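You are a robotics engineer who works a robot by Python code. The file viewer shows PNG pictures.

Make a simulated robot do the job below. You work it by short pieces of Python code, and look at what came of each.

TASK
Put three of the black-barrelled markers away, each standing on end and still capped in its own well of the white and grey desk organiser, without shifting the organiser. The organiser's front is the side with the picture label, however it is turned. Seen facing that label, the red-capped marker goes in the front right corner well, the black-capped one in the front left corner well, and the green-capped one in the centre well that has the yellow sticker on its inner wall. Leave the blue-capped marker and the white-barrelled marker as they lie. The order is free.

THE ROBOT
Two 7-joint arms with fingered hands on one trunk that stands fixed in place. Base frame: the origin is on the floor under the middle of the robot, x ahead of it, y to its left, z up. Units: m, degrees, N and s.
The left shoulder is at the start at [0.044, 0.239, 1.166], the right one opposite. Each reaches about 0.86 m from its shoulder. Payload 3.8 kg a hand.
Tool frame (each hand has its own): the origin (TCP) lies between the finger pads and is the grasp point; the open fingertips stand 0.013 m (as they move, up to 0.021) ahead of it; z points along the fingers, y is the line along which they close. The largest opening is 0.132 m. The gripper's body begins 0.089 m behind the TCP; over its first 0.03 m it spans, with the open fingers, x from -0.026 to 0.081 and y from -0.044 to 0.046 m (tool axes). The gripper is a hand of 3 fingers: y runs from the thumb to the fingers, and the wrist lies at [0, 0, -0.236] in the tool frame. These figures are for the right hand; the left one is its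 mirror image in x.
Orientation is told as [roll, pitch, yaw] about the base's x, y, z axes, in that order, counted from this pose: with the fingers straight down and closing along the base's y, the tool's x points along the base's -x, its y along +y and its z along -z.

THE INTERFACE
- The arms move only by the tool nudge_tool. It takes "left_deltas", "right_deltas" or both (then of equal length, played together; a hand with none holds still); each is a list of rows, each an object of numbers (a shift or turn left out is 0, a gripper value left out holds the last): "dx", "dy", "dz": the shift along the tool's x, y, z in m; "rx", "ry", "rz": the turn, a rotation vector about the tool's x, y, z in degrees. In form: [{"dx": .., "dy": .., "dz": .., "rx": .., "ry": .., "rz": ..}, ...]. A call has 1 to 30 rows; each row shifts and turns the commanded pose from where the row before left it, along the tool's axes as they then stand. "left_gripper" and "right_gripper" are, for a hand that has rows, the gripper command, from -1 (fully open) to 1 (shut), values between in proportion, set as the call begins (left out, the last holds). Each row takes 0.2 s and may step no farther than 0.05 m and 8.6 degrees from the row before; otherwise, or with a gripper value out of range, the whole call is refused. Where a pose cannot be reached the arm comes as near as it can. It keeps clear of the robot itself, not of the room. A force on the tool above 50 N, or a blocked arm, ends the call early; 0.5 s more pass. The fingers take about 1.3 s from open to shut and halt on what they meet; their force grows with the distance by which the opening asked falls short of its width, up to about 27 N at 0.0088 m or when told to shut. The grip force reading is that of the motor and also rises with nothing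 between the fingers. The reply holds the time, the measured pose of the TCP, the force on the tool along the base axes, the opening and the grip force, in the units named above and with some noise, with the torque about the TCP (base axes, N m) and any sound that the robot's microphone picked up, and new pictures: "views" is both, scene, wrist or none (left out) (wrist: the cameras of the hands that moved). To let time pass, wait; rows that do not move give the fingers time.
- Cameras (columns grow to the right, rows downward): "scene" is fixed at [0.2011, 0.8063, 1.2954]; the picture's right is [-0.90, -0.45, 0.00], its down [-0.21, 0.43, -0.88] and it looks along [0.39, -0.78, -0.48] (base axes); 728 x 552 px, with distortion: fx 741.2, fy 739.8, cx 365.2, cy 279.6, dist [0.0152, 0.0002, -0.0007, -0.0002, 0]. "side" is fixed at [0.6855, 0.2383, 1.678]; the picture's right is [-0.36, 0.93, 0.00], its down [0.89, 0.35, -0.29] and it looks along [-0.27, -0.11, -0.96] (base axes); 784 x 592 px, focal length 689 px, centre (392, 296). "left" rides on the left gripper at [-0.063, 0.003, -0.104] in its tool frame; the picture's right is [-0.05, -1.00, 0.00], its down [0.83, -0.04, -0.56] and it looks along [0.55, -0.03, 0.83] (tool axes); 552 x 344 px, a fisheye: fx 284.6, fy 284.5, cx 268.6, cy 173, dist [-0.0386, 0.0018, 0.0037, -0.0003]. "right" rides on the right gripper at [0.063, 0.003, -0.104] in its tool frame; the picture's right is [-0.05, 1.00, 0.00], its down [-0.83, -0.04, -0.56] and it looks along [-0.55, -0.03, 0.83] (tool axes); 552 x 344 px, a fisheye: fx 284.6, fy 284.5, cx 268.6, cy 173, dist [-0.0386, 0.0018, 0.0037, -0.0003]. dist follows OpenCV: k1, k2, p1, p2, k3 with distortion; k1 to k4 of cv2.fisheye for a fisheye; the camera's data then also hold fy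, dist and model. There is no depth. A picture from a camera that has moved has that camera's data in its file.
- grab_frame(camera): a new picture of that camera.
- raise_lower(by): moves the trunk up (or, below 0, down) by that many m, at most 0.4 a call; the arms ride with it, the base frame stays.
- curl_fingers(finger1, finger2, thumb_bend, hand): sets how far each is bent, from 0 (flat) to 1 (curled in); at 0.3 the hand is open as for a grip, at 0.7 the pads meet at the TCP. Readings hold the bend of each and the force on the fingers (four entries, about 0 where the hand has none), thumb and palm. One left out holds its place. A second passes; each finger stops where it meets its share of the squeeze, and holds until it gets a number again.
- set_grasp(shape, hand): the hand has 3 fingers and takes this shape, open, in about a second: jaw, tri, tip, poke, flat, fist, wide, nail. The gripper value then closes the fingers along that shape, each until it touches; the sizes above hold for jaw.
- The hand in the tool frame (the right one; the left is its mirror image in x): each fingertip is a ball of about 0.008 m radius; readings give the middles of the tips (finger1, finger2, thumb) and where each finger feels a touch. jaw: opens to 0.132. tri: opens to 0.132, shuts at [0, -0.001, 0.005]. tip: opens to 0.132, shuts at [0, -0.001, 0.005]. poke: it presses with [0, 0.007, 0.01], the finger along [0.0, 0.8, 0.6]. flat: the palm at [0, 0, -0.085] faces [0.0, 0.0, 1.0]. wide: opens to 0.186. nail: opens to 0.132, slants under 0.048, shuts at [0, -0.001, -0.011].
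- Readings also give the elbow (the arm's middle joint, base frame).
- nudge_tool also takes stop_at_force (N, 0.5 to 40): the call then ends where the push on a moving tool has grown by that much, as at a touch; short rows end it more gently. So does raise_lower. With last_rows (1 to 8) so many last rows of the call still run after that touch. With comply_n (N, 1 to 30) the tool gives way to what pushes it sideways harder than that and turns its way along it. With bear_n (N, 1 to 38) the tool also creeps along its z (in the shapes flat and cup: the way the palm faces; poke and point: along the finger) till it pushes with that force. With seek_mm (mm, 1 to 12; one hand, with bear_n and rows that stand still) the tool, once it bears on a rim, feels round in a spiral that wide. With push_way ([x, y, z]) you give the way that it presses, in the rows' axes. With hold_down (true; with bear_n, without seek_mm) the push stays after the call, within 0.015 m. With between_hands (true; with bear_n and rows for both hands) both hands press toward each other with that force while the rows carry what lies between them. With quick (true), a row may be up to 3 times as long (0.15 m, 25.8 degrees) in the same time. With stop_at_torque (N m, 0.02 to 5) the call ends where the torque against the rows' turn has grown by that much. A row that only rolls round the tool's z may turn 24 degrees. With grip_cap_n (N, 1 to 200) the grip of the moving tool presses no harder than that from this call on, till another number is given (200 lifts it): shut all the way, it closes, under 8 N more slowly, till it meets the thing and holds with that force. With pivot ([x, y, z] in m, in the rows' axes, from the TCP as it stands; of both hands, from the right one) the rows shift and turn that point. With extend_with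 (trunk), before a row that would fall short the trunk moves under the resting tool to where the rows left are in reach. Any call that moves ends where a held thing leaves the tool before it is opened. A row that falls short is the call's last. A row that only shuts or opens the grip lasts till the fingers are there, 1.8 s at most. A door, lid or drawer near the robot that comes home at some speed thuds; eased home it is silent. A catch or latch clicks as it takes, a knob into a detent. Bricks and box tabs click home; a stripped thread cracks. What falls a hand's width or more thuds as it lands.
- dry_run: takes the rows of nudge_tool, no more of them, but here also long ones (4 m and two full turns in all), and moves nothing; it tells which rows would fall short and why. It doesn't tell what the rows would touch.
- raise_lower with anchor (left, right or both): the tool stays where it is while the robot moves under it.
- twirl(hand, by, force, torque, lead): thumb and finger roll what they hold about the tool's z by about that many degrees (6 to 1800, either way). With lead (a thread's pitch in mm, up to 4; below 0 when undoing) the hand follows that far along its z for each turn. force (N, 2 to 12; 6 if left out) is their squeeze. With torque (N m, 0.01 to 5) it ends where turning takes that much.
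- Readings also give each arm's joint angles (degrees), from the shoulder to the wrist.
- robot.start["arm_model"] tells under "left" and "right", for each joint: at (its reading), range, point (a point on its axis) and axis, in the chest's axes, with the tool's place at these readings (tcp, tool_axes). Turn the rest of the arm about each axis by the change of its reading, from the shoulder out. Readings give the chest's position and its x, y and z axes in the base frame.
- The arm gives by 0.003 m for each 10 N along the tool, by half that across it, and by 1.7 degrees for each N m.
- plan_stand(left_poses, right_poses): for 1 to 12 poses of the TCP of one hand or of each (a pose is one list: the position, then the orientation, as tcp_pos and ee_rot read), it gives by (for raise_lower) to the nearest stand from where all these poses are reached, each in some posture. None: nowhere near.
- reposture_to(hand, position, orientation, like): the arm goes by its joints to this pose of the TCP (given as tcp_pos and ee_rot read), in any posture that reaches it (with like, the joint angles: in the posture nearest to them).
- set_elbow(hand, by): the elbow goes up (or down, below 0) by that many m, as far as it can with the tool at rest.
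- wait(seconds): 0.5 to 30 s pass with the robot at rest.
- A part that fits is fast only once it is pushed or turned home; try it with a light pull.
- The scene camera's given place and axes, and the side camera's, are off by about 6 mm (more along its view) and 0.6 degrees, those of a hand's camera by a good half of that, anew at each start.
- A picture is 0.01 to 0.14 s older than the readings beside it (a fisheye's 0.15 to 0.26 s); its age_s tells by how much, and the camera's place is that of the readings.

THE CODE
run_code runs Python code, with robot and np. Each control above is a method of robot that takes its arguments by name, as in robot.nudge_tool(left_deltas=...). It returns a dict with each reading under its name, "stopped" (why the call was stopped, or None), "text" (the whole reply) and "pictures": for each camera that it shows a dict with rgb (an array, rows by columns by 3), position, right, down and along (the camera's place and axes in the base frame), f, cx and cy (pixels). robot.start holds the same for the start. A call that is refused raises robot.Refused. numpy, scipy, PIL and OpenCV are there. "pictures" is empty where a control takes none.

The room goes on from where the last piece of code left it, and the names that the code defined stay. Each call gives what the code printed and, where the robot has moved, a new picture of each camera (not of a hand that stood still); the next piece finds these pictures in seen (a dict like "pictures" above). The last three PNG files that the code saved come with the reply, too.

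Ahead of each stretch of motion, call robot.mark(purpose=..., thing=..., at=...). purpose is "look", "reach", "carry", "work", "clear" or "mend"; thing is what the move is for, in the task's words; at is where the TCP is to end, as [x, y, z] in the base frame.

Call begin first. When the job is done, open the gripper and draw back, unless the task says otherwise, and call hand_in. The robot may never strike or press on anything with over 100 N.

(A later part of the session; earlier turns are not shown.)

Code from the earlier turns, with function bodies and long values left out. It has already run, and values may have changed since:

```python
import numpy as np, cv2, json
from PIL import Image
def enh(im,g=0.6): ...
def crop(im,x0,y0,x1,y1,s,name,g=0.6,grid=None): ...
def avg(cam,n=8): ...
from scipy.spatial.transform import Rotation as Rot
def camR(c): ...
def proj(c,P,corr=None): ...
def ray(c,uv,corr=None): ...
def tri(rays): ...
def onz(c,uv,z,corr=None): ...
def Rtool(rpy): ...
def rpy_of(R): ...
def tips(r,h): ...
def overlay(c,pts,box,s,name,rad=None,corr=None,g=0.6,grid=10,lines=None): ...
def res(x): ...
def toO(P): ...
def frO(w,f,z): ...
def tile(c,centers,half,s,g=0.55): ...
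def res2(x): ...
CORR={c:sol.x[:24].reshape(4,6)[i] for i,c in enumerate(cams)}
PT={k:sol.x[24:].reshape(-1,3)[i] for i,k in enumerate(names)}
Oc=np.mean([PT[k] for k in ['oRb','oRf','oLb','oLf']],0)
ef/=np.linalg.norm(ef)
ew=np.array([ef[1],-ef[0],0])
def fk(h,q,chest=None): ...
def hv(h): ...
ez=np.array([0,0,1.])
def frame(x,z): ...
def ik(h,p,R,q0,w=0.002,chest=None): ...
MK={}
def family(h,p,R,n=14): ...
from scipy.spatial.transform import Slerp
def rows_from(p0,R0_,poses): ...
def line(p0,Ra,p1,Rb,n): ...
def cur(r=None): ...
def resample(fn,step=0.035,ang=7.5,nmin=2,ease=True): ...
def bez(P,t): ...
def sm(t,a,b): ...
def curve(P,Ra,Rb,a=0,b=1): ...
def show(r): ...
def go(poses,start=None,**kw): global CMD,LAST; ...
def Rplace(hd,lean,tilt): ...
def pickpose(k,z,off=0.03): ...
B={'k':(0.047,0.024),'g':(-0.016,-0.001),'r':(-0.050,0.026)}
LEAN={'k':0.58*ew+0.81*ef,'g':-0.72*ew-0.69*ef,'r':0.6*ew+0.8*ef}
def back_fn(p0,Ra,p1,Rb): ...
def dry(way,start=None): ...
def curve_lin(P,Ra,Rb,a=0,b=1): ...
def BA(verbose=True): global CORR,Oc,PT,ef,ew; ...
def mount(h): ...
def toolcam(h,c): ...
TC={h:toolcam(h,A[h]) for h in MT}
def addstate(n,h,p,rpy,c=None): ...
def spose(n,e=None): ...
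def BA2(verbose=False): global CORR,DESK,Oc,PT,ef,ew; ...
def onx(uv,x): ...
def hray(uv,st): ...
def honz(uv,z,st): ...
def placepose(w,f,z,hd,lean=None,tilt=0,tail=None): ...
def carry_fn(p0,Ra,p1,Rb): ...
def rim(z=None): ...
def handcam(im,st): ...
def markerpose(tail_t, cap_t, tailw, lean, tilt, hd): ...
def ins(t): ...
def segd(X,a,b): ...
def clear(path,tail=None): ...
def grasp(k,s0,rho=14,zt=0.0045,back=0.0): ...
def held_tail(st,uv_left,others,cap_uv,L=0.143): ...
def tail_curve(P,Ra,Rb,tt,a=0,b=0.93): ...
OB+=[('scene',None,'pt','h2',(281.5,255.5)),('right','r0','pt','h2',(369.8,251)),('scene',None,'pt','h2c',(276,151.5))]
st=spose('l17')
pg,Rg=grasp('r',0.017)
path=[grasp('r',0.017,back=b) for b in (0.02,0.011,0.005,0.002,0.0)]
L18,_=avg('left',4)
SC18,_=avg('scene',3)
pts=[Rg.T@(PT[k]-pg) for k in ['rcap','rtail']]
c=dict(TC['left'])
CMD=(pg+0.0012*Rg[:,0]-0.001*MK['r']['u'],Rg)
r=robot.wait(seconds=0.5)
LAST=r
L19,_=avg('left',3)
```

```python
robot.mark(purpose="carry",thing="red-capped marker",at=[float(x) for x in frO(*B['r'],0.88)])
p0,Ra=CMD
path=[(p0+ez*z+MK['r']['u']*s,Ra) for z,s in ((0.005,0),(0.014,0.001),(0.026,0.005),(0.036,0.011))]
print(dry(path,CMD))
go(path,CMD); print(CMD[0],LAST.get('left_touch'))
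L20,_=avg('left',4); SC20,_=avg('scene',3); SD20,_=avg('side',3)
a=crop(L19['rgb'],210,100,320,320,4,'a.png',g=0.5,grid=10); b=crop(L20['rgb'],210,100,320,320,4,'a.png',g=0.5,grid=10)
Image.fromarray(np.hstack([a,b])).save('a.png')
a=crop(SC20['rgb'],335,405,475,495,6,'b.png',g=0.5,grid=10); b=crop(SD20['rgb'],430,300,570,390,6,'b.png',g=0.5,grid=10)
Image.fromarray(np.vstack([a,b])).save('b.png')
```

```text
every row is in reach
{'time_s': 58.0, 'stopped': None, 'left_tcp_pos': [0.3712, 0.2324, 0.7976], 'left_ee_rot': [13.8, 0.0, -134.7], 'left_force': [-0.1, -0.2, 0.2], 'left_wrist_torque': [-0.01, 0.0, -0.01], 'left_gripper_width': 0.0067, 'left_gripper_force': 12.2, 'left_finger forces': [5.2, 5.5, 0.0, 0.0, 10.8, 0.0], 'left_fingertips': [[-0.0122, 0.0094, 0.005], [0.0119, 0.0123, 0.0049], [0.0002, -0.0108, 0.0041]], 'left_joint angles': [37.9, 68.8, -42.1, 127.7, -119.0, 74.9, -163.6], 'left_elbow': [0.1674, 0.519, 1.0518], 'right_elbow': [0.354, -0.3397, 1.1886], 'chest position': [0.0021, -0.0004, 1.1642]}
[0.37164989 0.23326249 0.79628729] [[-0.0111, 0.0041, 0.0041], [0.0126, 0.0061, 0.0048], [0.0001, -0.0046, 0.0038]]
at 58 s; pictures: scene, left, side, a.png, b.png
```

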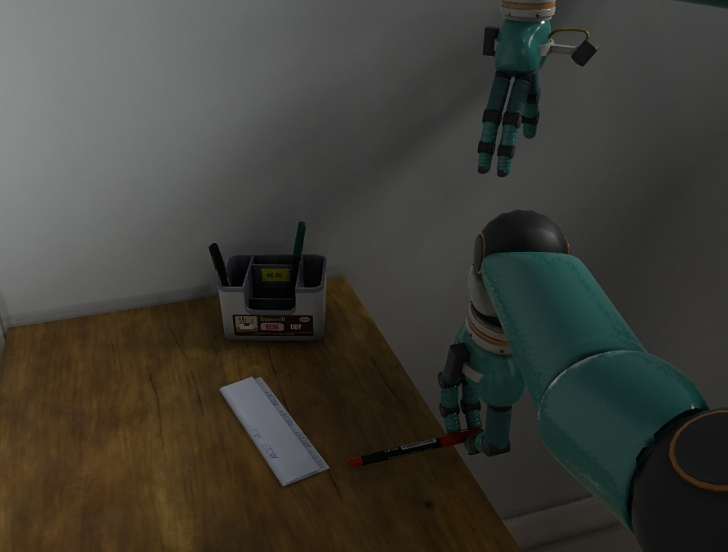

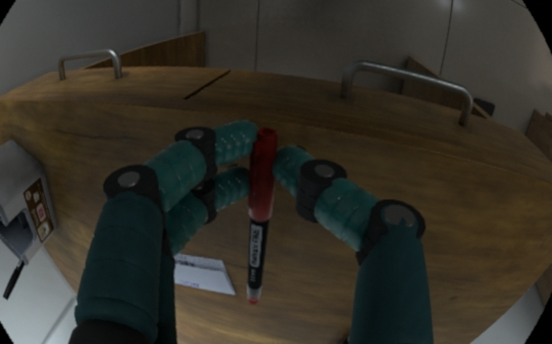

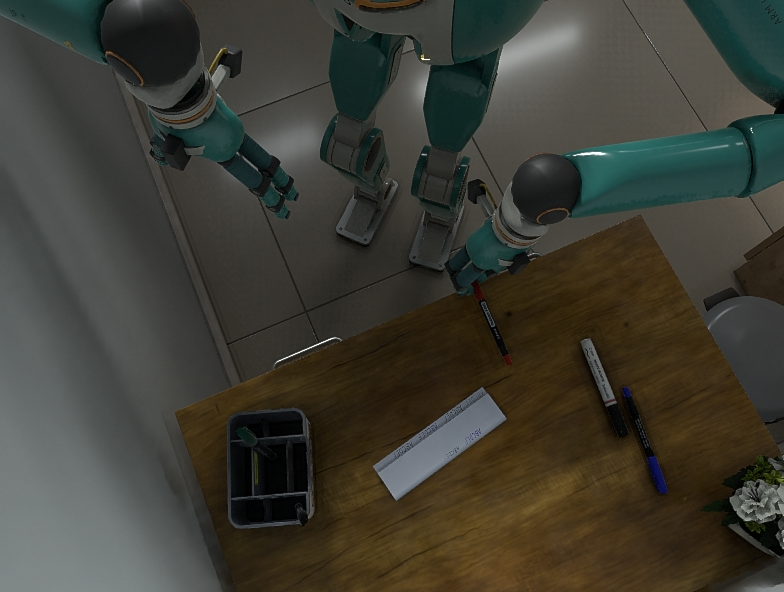

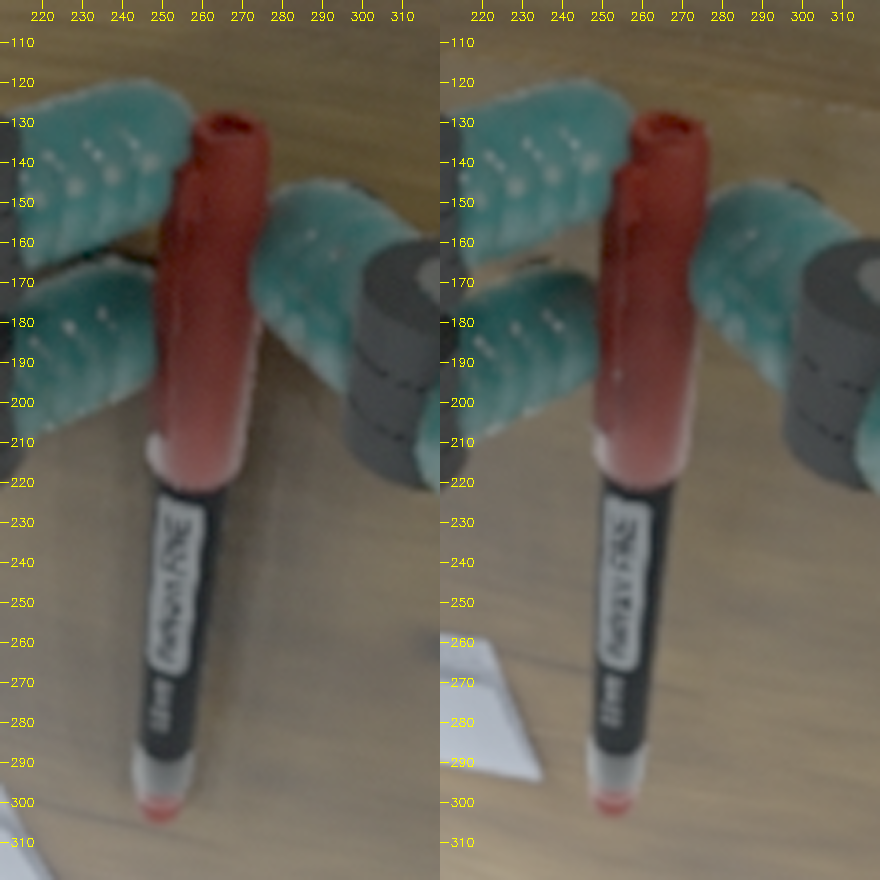

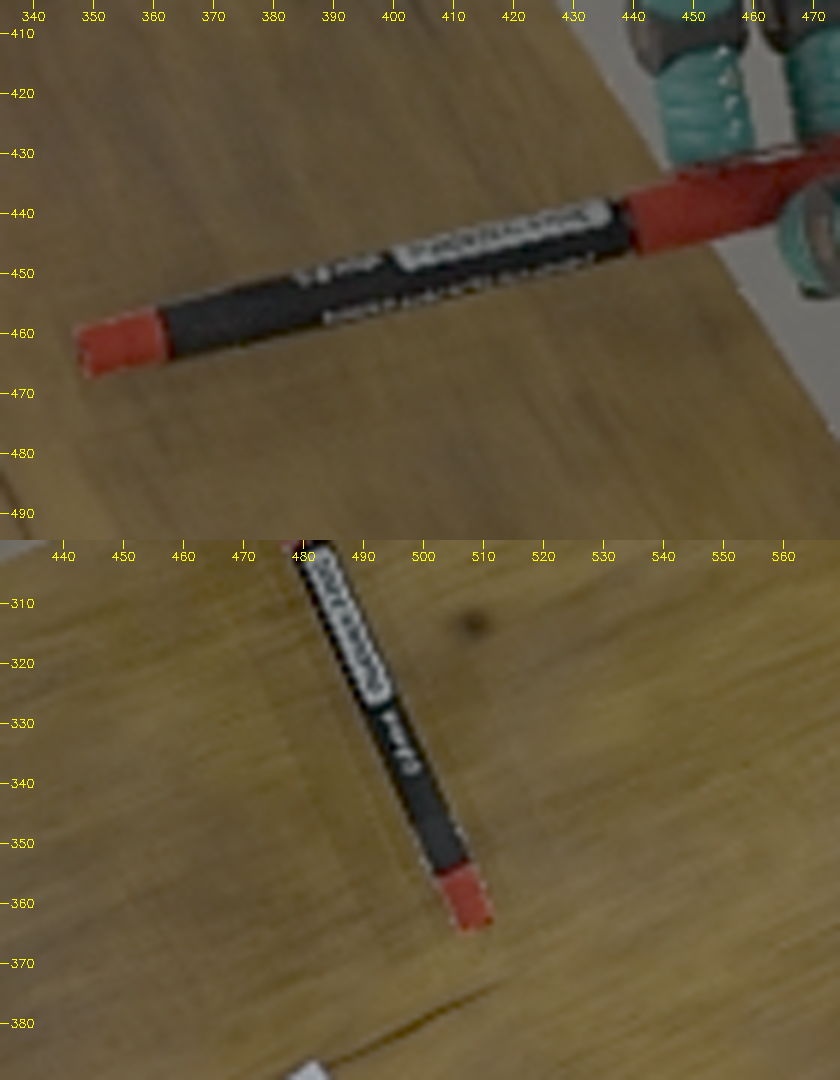

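```python
P,tt,ct=held_tail(CMD,(252.7,300.7),dict(scene=(348,463),side=(508.8,363.8)),(267.5,131))
print(P.round(4),toO(P).round(4),tt.round(4),ct.round(4),np.linalg.norm(tt-ct))
t0=CMD[0]+CMD[1]@tt; tw=frO(-0.0495,0.023,0.854)
for hd in [-42,-36,-30,-25,-20]:
    top=markerpose(tt,ct,tw,LEAN['r'],0,hd); dn=markerpose(tt,ct,frO(*B['r'],0.753),LEAN['r'],8,hd)
    f=tail_curve([t0,t0+[0.03,-0.02,0.04],frO(-0.065,0.10,0.872),tw],CMD[1],top[1],tt)
    way=[f(t) for t in np.linspace(0,1,15)[1:]]; cl=clear([f(t) for t in np.linspace(0,1,40)],tt); cl2=clear(line(*top,*dn,4))
    bk=(dn[0]-0.042*dn[1][:,2]+0.01*ez,dn[1]); bk2=(dn[0]-0.12*dn[1][:,2]+0.07*ez,dn[1])
    way+=line(*top,*dn,4)+[bk,bk2]
    print(hd,dry(way,CMD),{k:float(v) for k,v in cl.items()},{k:float(v) for k,v in cl2.items()})
```

```text
[0.464  0.3174 0.7892] [-0.1078  0.3155  0.7892] [0.1248 0.0042 0.0084] [-0.0157 -0.0008  0.004 ] 0.14068300470486841
-42 every row is in reach {'organiser': 0.016, 'right_hand': 0.098, 'standing': 0.032, 'desk': 0.026} {'organiser': 0.019, 'right_hand': 0.12, 'standing': 0.042, 'desk': 0.063}
-36 every row is in reach {'organiser': 0.016, 'right_hand': 0.093, 'standing': 0.032, 'desk': 0.026} {'organiser': 0.019, 'right_hand': 0.115, 'standing': 0.04, 'desk': 0.065}
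-30 every row is in reach {'organiser': 0.016, 'right_hand': 0.088, 'standing': 0.032, 'desk': 0.026} {'organiser': 0.019, 'right_hand': 0.105, 'standing': 0.037, 'desk': 0.067}
-25 every row is in reach {'organiser': 0.016, 'right_hand': 0.085, 'standing': 0.032, 'desk': 0.026} {'organiser': 0.019, 'right_hand': 0.097, 'standing': 0.035, 'desk': 0.069}
-20 every row is in reach {'organiser': 0.016, 'right_hand': 0.078, 'standing': 0.032, 'desk': 0.026} {'organiser': 0.019, 'right_hand': 0.088, 'standing': 0.033, 'desk': 0.07}
at 58 s; pictures: scene, side
```

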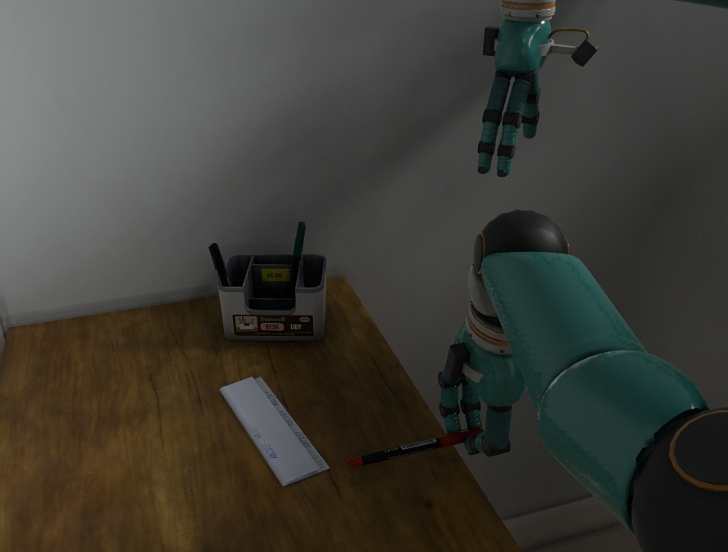

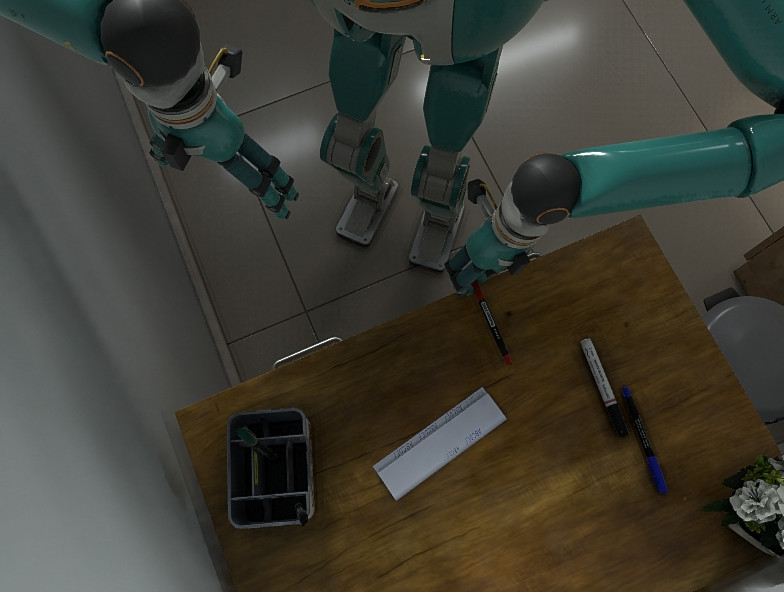

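```python
HD=-32
top=markerpose(tt,ct,tw,LEAN['r'],0,HD)
f=tail_curve([t0,t0+[0.03,-0.02,0.04],frO(-0.065,0.10,0.875),tw],CMD[1],top[1],tt)
path=resample(f,step=0.03,ang=7.5); d=dry(path,CMD); print(len(path),d,clear(path,tt))
if d.startswith('every'):
    go(path,CMD); print(CMD[0],LAST.get('left_touch'))
    L21,_=avg('left',4); SC21,_=avg('scene',3); RC21,_=avg('right',3)
    crop(L21['rgb'],150,100,400,344,4,'a.png',g=0.5,grid=10)
    crop(SC21['rgb'],200,130,370,340,5,'b.png',g=0.5,grid=10)
    crop(RC21['rgb'],320,180,440,310,7,'c.png',g=0.5,grid=10)
```

```text
19 every row is in reach {'organiser': np.float64(0.016), 'right_hand': np.float64(0.089), 'standing': np.float64(0.032), 'desk': np.float64(0.032)}
{'time_s': 62.2, 'stopped': None, 'left_tcp_pos': [0.6409, 0.082, 0.9772], 'left_ee_rot': [-48.7, -87.0, 16.5], 'left_force': [0.6, 0.2, -0.6], 'left_wrist_torque': [0.0, 0.02, 0.0], 'left_gripper_width': 0.0065, 'left_gripper_force': 11.6, 'left_finger forces': [5.1, 5.4, 0.1, 0.1, 10.5, 0.0], 'left_fingertips': [[-0.0122, 0.0094, 0.005], [0.0121, 0.0115, 0.0052], [0.0002, -0.0108, 0.0041]], 'left_joint angles': [34.8, 18.0, -10.5, 99.9, -141.2, 28.4, -101.6], 'left_elbow': [0.1825, 0.3171, 0.8806], 'right_elbow': [0.354, -0.3397, 1.1886], 'chest position': [0.0021, -0.0004, 1.1642]}
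[0.6414709  0.08301989 0.97904922] [[-0.0106, 0.0049, 0.005], [0.0123, 0.0058, 0.0052], [0.0007, -0.0051, 0.0039]]
at 62 s; pictures: scene, left, side, a.png, b.png, c.png
```

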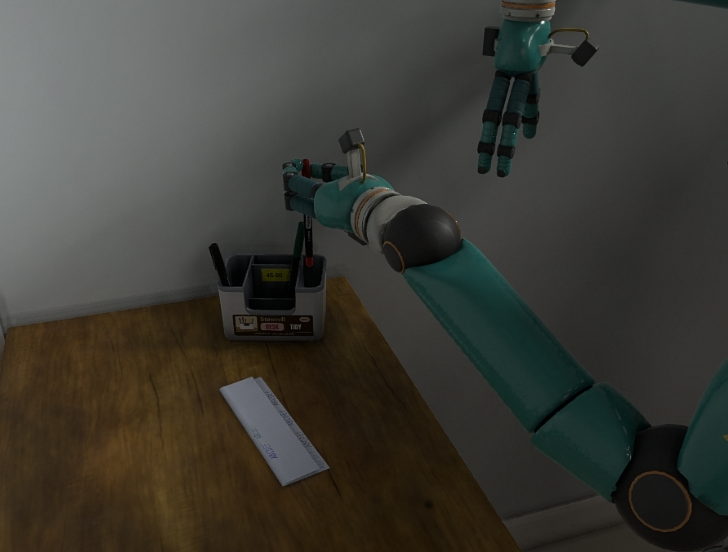

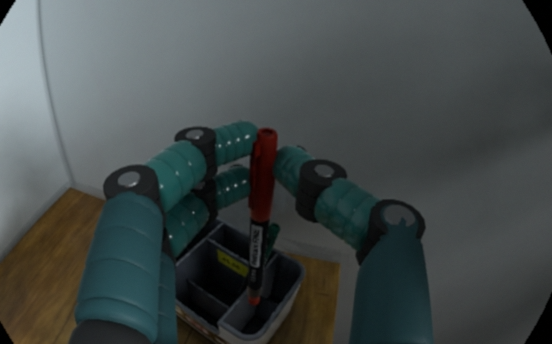

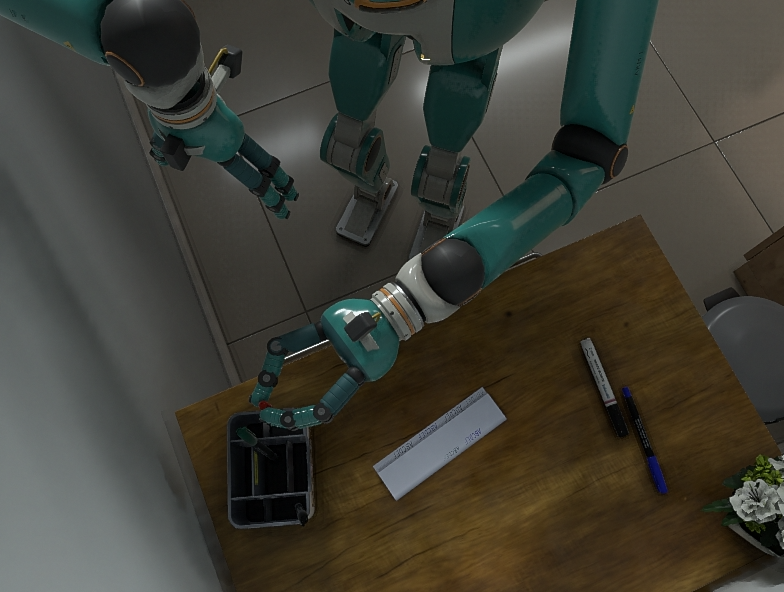

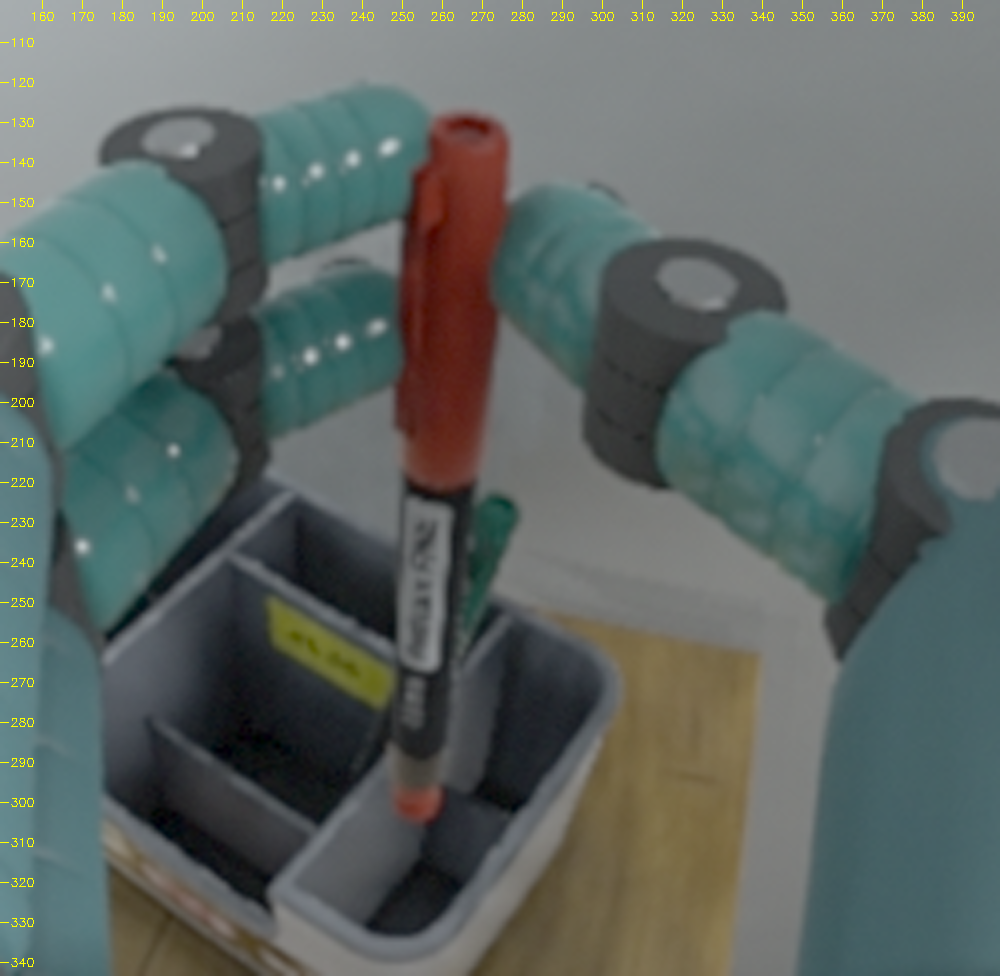

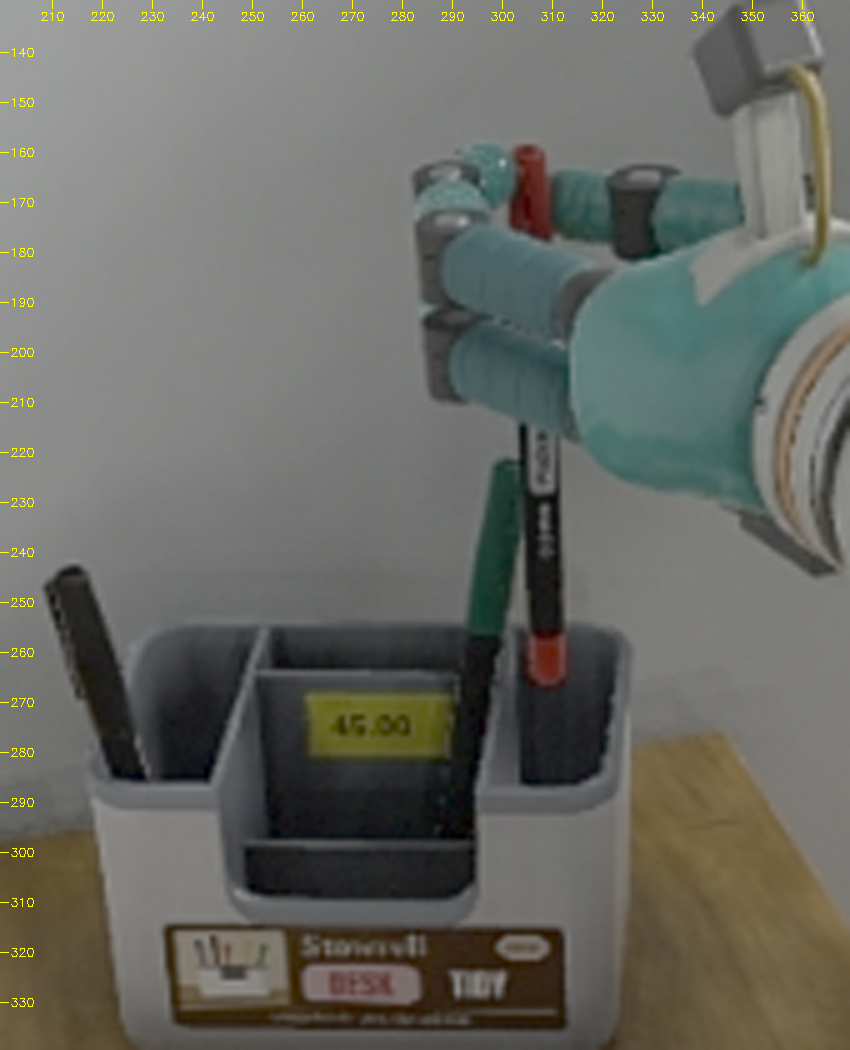

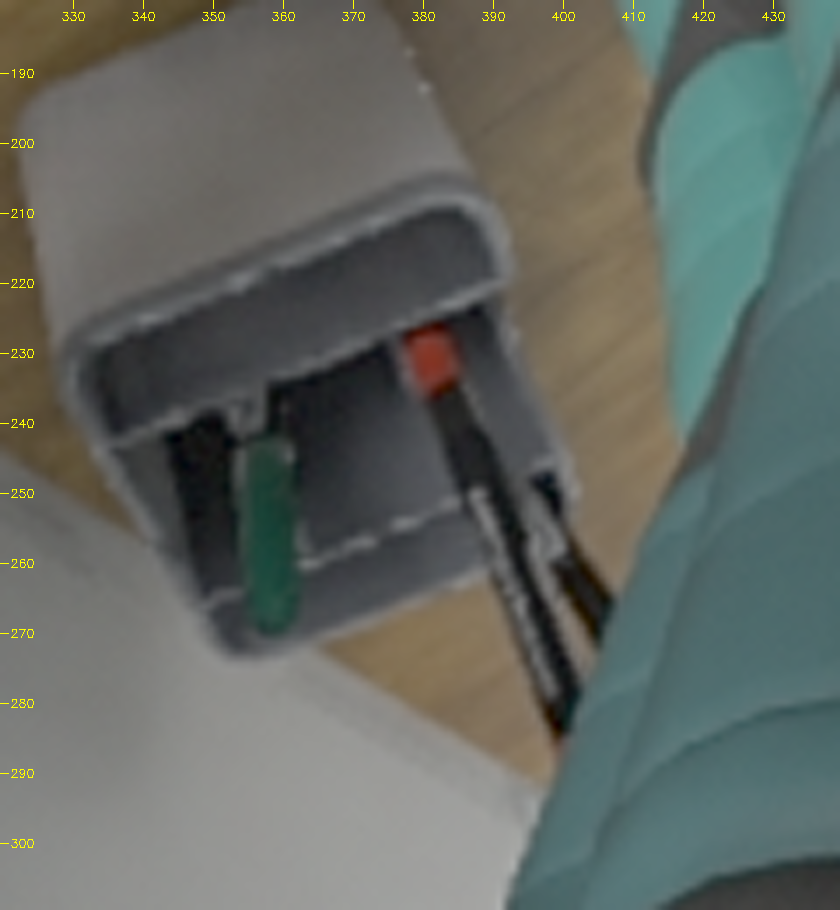

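```python
addstate('l21','left',LAST['left_tcp_pos'],LAST['left_ee_rot'],L21)
PT['h3']=tw.copy(); PT['h3c']=tw+[0,0,0.143]
for k,uv in dict(oLb=(223,222.3),oLm=(206.8,238),oRf=(219.3,321.5),oRb=(277.3,253.5),h3=(253.6,302),h3c=(266.5,131.3)).items(): OB.append(('left','l21','pt',k,uv))
OB+=[('scene',None,'pt','h3',(309.2,265.5)),('right','r0','pt','h3',(379.8,227.3)),('scene',None,'pt','h3c',(305.3,159.5))]
BA2()
st=spose('l21'); p,R=st; print('true-cmd',(p-CMD[0]).round(4))
tt=R.T@(PT['h3']-p); ct=R.T@(PT['h3c']-p)
print('tail',toO(PT['h3']).round(4),'cap',toO(PT['h3c']).round(4),'tool',tt.round(4),ct.round(4))
hc=handcam(L21['rgb'],st)
overlay(hc,[PT['h3'],frO(*toO(PT['h3'])[:2],Oc[2])],(170,215,320,344),7,'a.png',corr=CORR['left'],g=0.45,lines=rim()+[[frO(-0.035,-0.011,0.803),frO(-0.064,-0.011,0.803)]])
B['r']=(-0.051,0.0255); LEAN['r']=0.62*ew+0.78*ef; t0=PT['h3']; t1=frO(*B['r'],0.758)
low=markerpose(tt,ct,t1,LEAN['r'],8,HD); sl=Slerp([0,1],Rot.from_matrix([st[1],low[1]]))
for t in np.linspace(0.25,1,4):
    p,R=ins(t); a=p+R@tt; b=p+R@ct; print('tail',toO(a).round(4),'at rim',toO(a+(b-a)*(Oc[2]-a[2])/(b[2]-a[2])).round(4))
path=resample(ins,step=0.016,ang=3); down=[(low[0]-ez*0.0012*i,low[1]) for i in range(1,8)]
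print(dry(path+down,st),clear(path+down))
```

```text
l0 true-read [ 0.5  0.5 -1.1] [0.07 0.32 0.02] cam-read [ 1.6  1.2 -1.8]
r0 true-read [-0.5 -0.6 -0.8] [-0.03 -0.07  0.08] cam-read [-0.7  0.1 -1.3]
l1 true-read [-0.2  0.5  0.2] [ 0. -0. -0.] cam-read [ 0.2 -0.3 -0.7]
l3 true-read [ 0.2 -0.4 -0.9] [-0.08  0.12 -0.03] cam-read [ 2.4 -0.   1. ]
l4 true-read [0.9 0.4 0.3] [-0.01 -0.03 -0.01] cam-read [ 0.9 -0.3  0.1]
l8 true-read [ 0.8 -0.6  0.5] [-0.07 -0.03 -0.01] cam-read [1.2 0.4 0.8]
l10 true-read [ 0.6 -0.5  0.4] [-0.02 -0.02 -0.07] cam-read [ 1.3 -1.3  0.1]
l14 true-read [-0.2 -0.3  0.2] [-0.01  0.01 -0.04] cam-read [ 0.4 -0.1  0.1]
l17 true-read [-0.4 -0.2 -1. ] [-0.    0.01  0.02] cam-read [-0.4 -1.5 -1.8]
l21 true-read [1.7 0.8 0.6] [ 0.04 -0.06  0.06] cam-read [1.8 0.1 2. ]
side [-0.  -3.3 -8.4] [0.15 0.1  0.15]
scene [-0.6 -3.7  9. ] [0.11 0.11 0.22]
right [-0.6  2.5  2.1] [ 0.28 -0.05 -0.12]
left [ 1.9 -3.  -1.4] [-0.09  0.15 -0.35]
Oc [0.6996 0.0815 0.8324] desk 0.7502
k [0.403  0.1458 0.7559] [0.5047 0.2451 0.7553] 0.142 44.3
r [0.3522 0.2129 0.7562] [0.4529 0.3139 0.7553] 0.1427 45.1
g [0.5284 0.0365 0.7557] [0.6303 0.1373 0.7551] 0.1433 44.7
true-cmd [ 0.0011 -0.0002 -0.0012]
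tail [-0.0502  0.0232  0.8521] cap [-0.0504  0.0267  0.9957] tool [0.1256 0.0036 0.007 ] [-0.0178 -0.0003 -0.0009]
tail [-0.0504  0.0238  0.8286] at rim [-0.0503  0.024   0.8324]
tail [-0.0506  0.0244  0.805 ] at rim [-0.0494  0.0262  0.8324]
tail [-0.0508  0.0249  0.7815] at rim [-0.0475  0.0294  0.8324]
tail [-0.051   0.0255  0.758 ] at rim [-0.0445  0.0337  0.8324]
every row is in reach {'organiser': np.float64(0.016), 'right_hand': np.float64(0.103), 'standing': np.float64(0.033), 'desk': np.float64(0.068)}
at 62 s; pictures: scene, side, a.png
```

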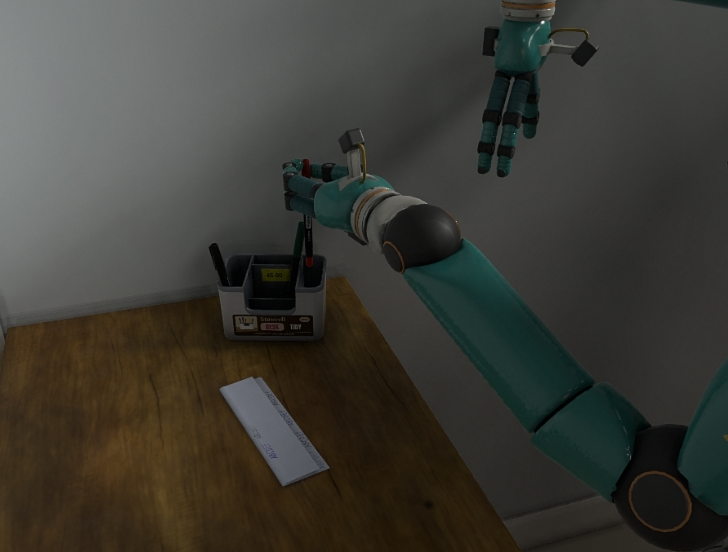

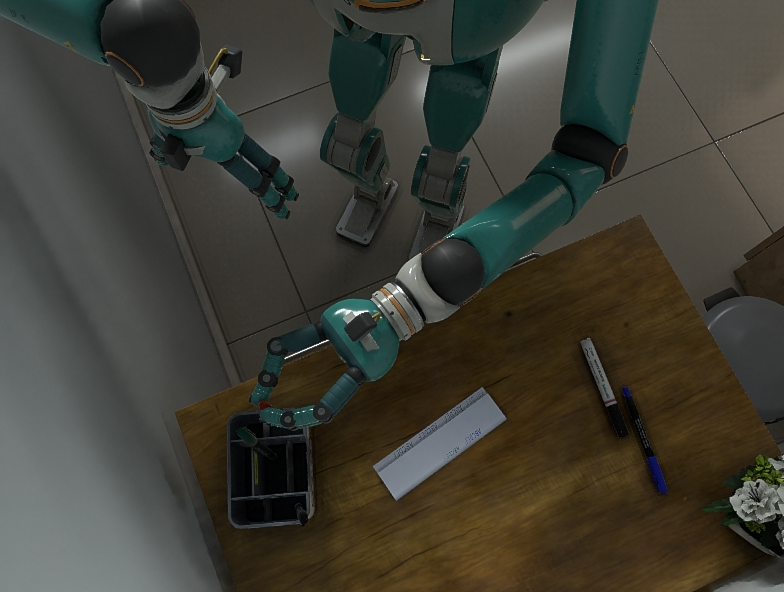

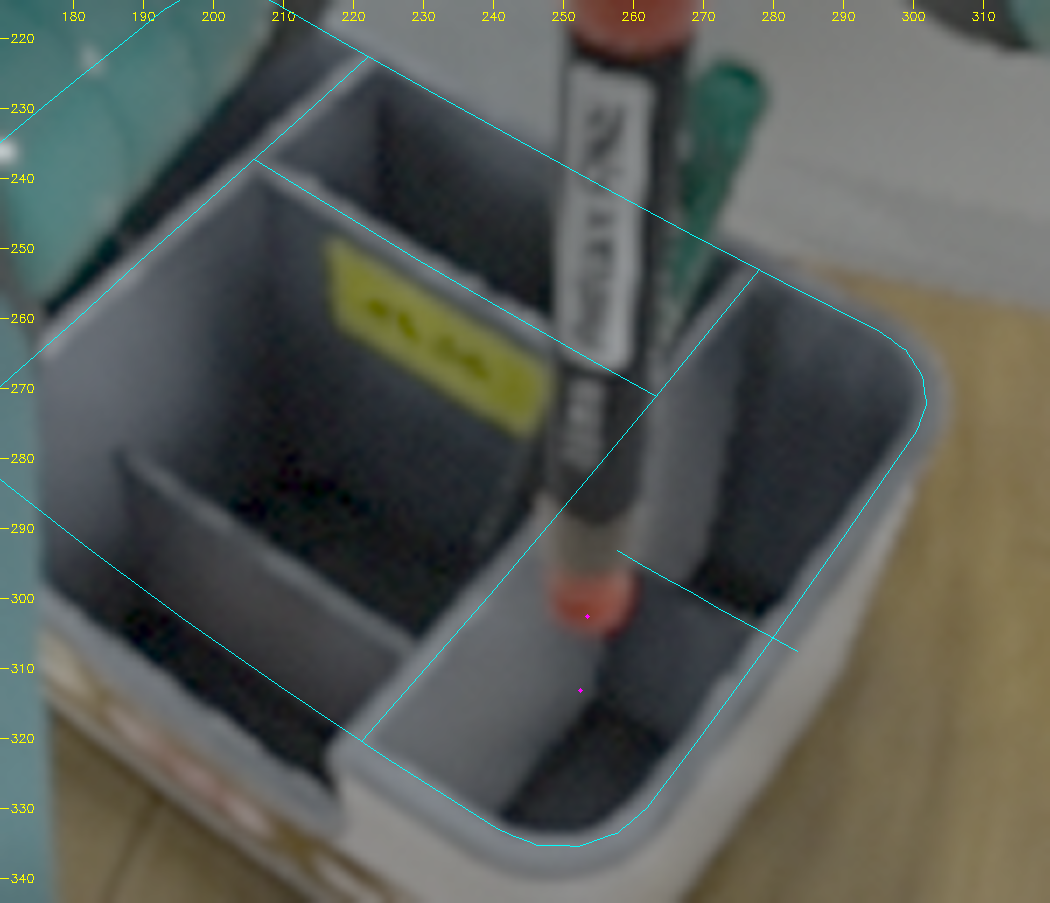

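```python
ct=np.array([-0.0159,-0.0005,0.0035])
low=markerpose(tt,ct,t1,LEAN['r'],8,HD); sl=Slerp([0,1],Rot.from_matrix([st[1],low[1]]))
path=resample(ins,step=0.016,ang=3); down=[(low[0]-ez*0.0012*i,low[1]) for i in range(1,8)]
d=dry(path+down,st); print(d,clear(path+down))
if d.startswith('every'):
    r=go(path,st)
    if not r['stopped']:
        r=go(down,low,stop_at_force=1.8)
        p,R=cur(); print('tail by reading',toO(p+R@tt).round(4),r.get('left_touch'))
L22,_=avg('left',3)
crop(L22['rgb'],130,100,400,344,3,'a.png',g=0.45,grid=10)
```

```text
every row is in reach {'organiser': np.float64(0.016), 'right_hand': np.float64(0.103), 'standing': np.float64(0.037), 'desk': np.float64(0.063)}
{'time_s': 64.2, 'stopped': None, 'left_tcp_pos': [0.6425, 0.1001, 0.8825], 'left_ee_rot': [-96.9, -80.6, 65.3], 'left_force': [0.3, 0.7, -0.5], 'left_wrist_torque': [0.02, -0.01, -0.02], 'left_gripper_width': 0.0065, 'left_gripper_force': 11.7, 'left_finger forces': [5.2, 5.3, 0.0, 0.1, 10.4, 0.0], 'left_fingertips': [[-0.0122, 0.0094, 0.005], [0.0121, 0.0115, 0.0052], [0.0002, -0.0108, 0.0041]], 'left_joint angles': [34.3, 29.3, -28.4, 85.3, -121.1, -0.8, -104.5], 'left_elbow': [0.1811, 0.368, 0.8991], 'right_elbow': [0.354, -0.3397, 1.1886], 'chest position': [0.0021, -0.0004, 1.1642]}
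{'time_s': 66.0, 'stopped': "stopped in row 7 (left hand): the force on the tool changed by as much as was asked; the commanded pose now lies on the row's line, as far along as the tool got", 'left_tcp_pos': [0.6433, 0.1003, 0.8776], 'left_ee_rot': [-97.0, -80.5, 65.2], 'left_force': [0.1, -0.8, 1.1], 'left_wrist_torque': [-0.02, 0.0, -0.03], 'left_gripper_width': 0.0063, 'left_gripper_force': 12.2, 'left_finger forces': [5.9, 5.1, 0.0, 0.0, 11.2, 0.1], 'left_fingertips': [[-0.0122, 0.0094, 0.005], [0.0121, 0.0115, 0.0052], [0.0002, -0.0108, 0.0041]], 'left_joint angles': [34.8, 29.9, -29.8, 84.5, -120.8, -2.2, -103.9], 'left_elbow': [0.1819, 0.3707, 0.9], 'right_elbow': [0.354, -0.3397, 1.1886], 'chest position': [0.002, -0.0004, 1.1642]}
tail by reading [-0.0516  0.0245  0.7533] [[-0.0107, 0.0046, 0.0032], [0.0123, 0.006, 0.005], [-0.0003, -0.0042, 0.0041]]
at 66 s; pictures: scene, left, side, a.png
```

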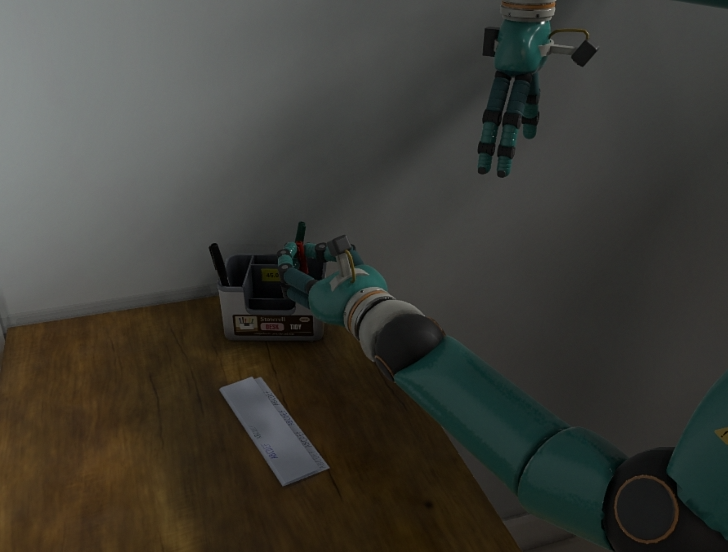

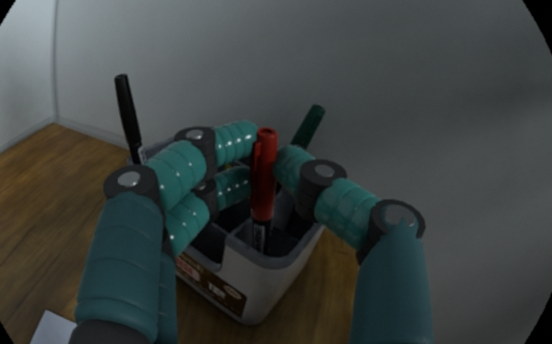

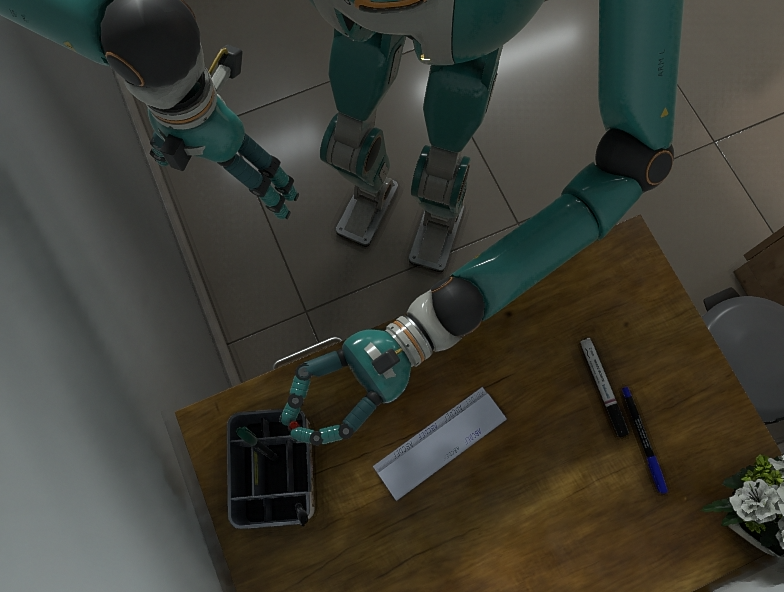

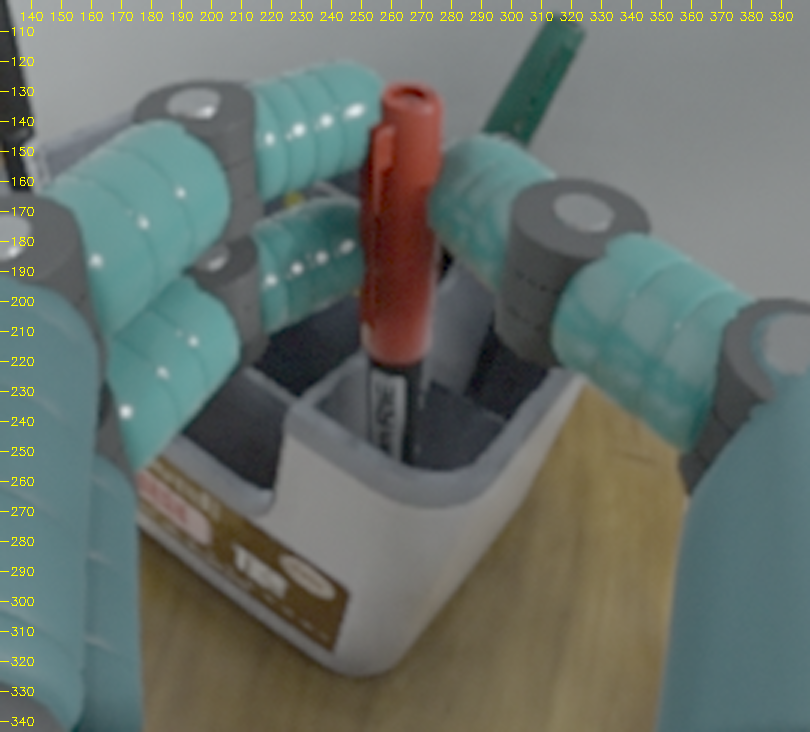

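```python
p0=low[0]-ez*0.0065; R0c=low[1]; CMD=(p0,R0c)
zh=R0c[:,2].copy(); zh[2]=0; zh/=np.linalg.norm(zh)
back=[(p0,R0c)]*3+[(p0-zh*d+ez*h,R0c) for d,h in ((0.008,0.002),(0.026,0.008),(0.05,0.02),(0.075,0.038),(0.097,0.058),(0.112,0.074),(0.118,0.082))]
robot.mark(purpose="clear",thing="red-capped marker",at=[float(x) for x in back[-1][0]])
d=dry(back,CMD); print(d,clear(back))
if d.startswith('every'):
    go(back,CMD,left_gripper=-1.0)
    L23,_=avg('left',3); SD23,_=avg('side',4); SC23,_=avg('scene',4)
    crop(L23['rgb'],130,90,400,320,4,'a.png',g=0.5,grid=10)
    a=crop(SD23['rgb'],215,395,345,545,6,'b.png',g=0.45,grid=10); b=crop(SC23['rgb'],200,205,330,355,6,'b.png',g=0.5,grid=10)
    Image.fromarray(np.hstack([a,b])).save('b.png')
```

```text
every row is in reach {'organiser': np.float64(0.018), 'right_hand': np.float64(0.11), 'standing': np.float64(0.037), 'desk': np.float64(0.065)}
{'time_s': 70.0, 'stopped': None, 'left_tcp_pos': [0.5415, 0.1629, 0.9596], 'left_ee_rot': [-96.5, -80.6, 64.8], 'left_force': [0.0, 0.4, 0.4], 'left_wrist_torque': [0.01, 0.02, 0.0], 'left_gripper_width': 0.1316, 'left_gripper_force': 0.0, 'left_finger forces': [0.0, 0.0, 0.0, 0.0, 0.0, 0.0], 'left_fingertips': [[-0.0121, 0.0747, 0.0053], [0.0119, 0.0741, 0.0055], [-0.0002, -0.0747, 0.004]], 'left_joint angles': [14.7, 28.8, -7.5, 116.8, -128.4, 21.1, -100.4], 'left_elbow': [0.0724, 0.3883, 0.8718], 'right_elbow': [0.354, -0.3397, 1.1886], 'chest position': [0.002, -0.0004, 1.1642]}
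at 70 s; pictures: scene, left, side, a.png, b.png
```

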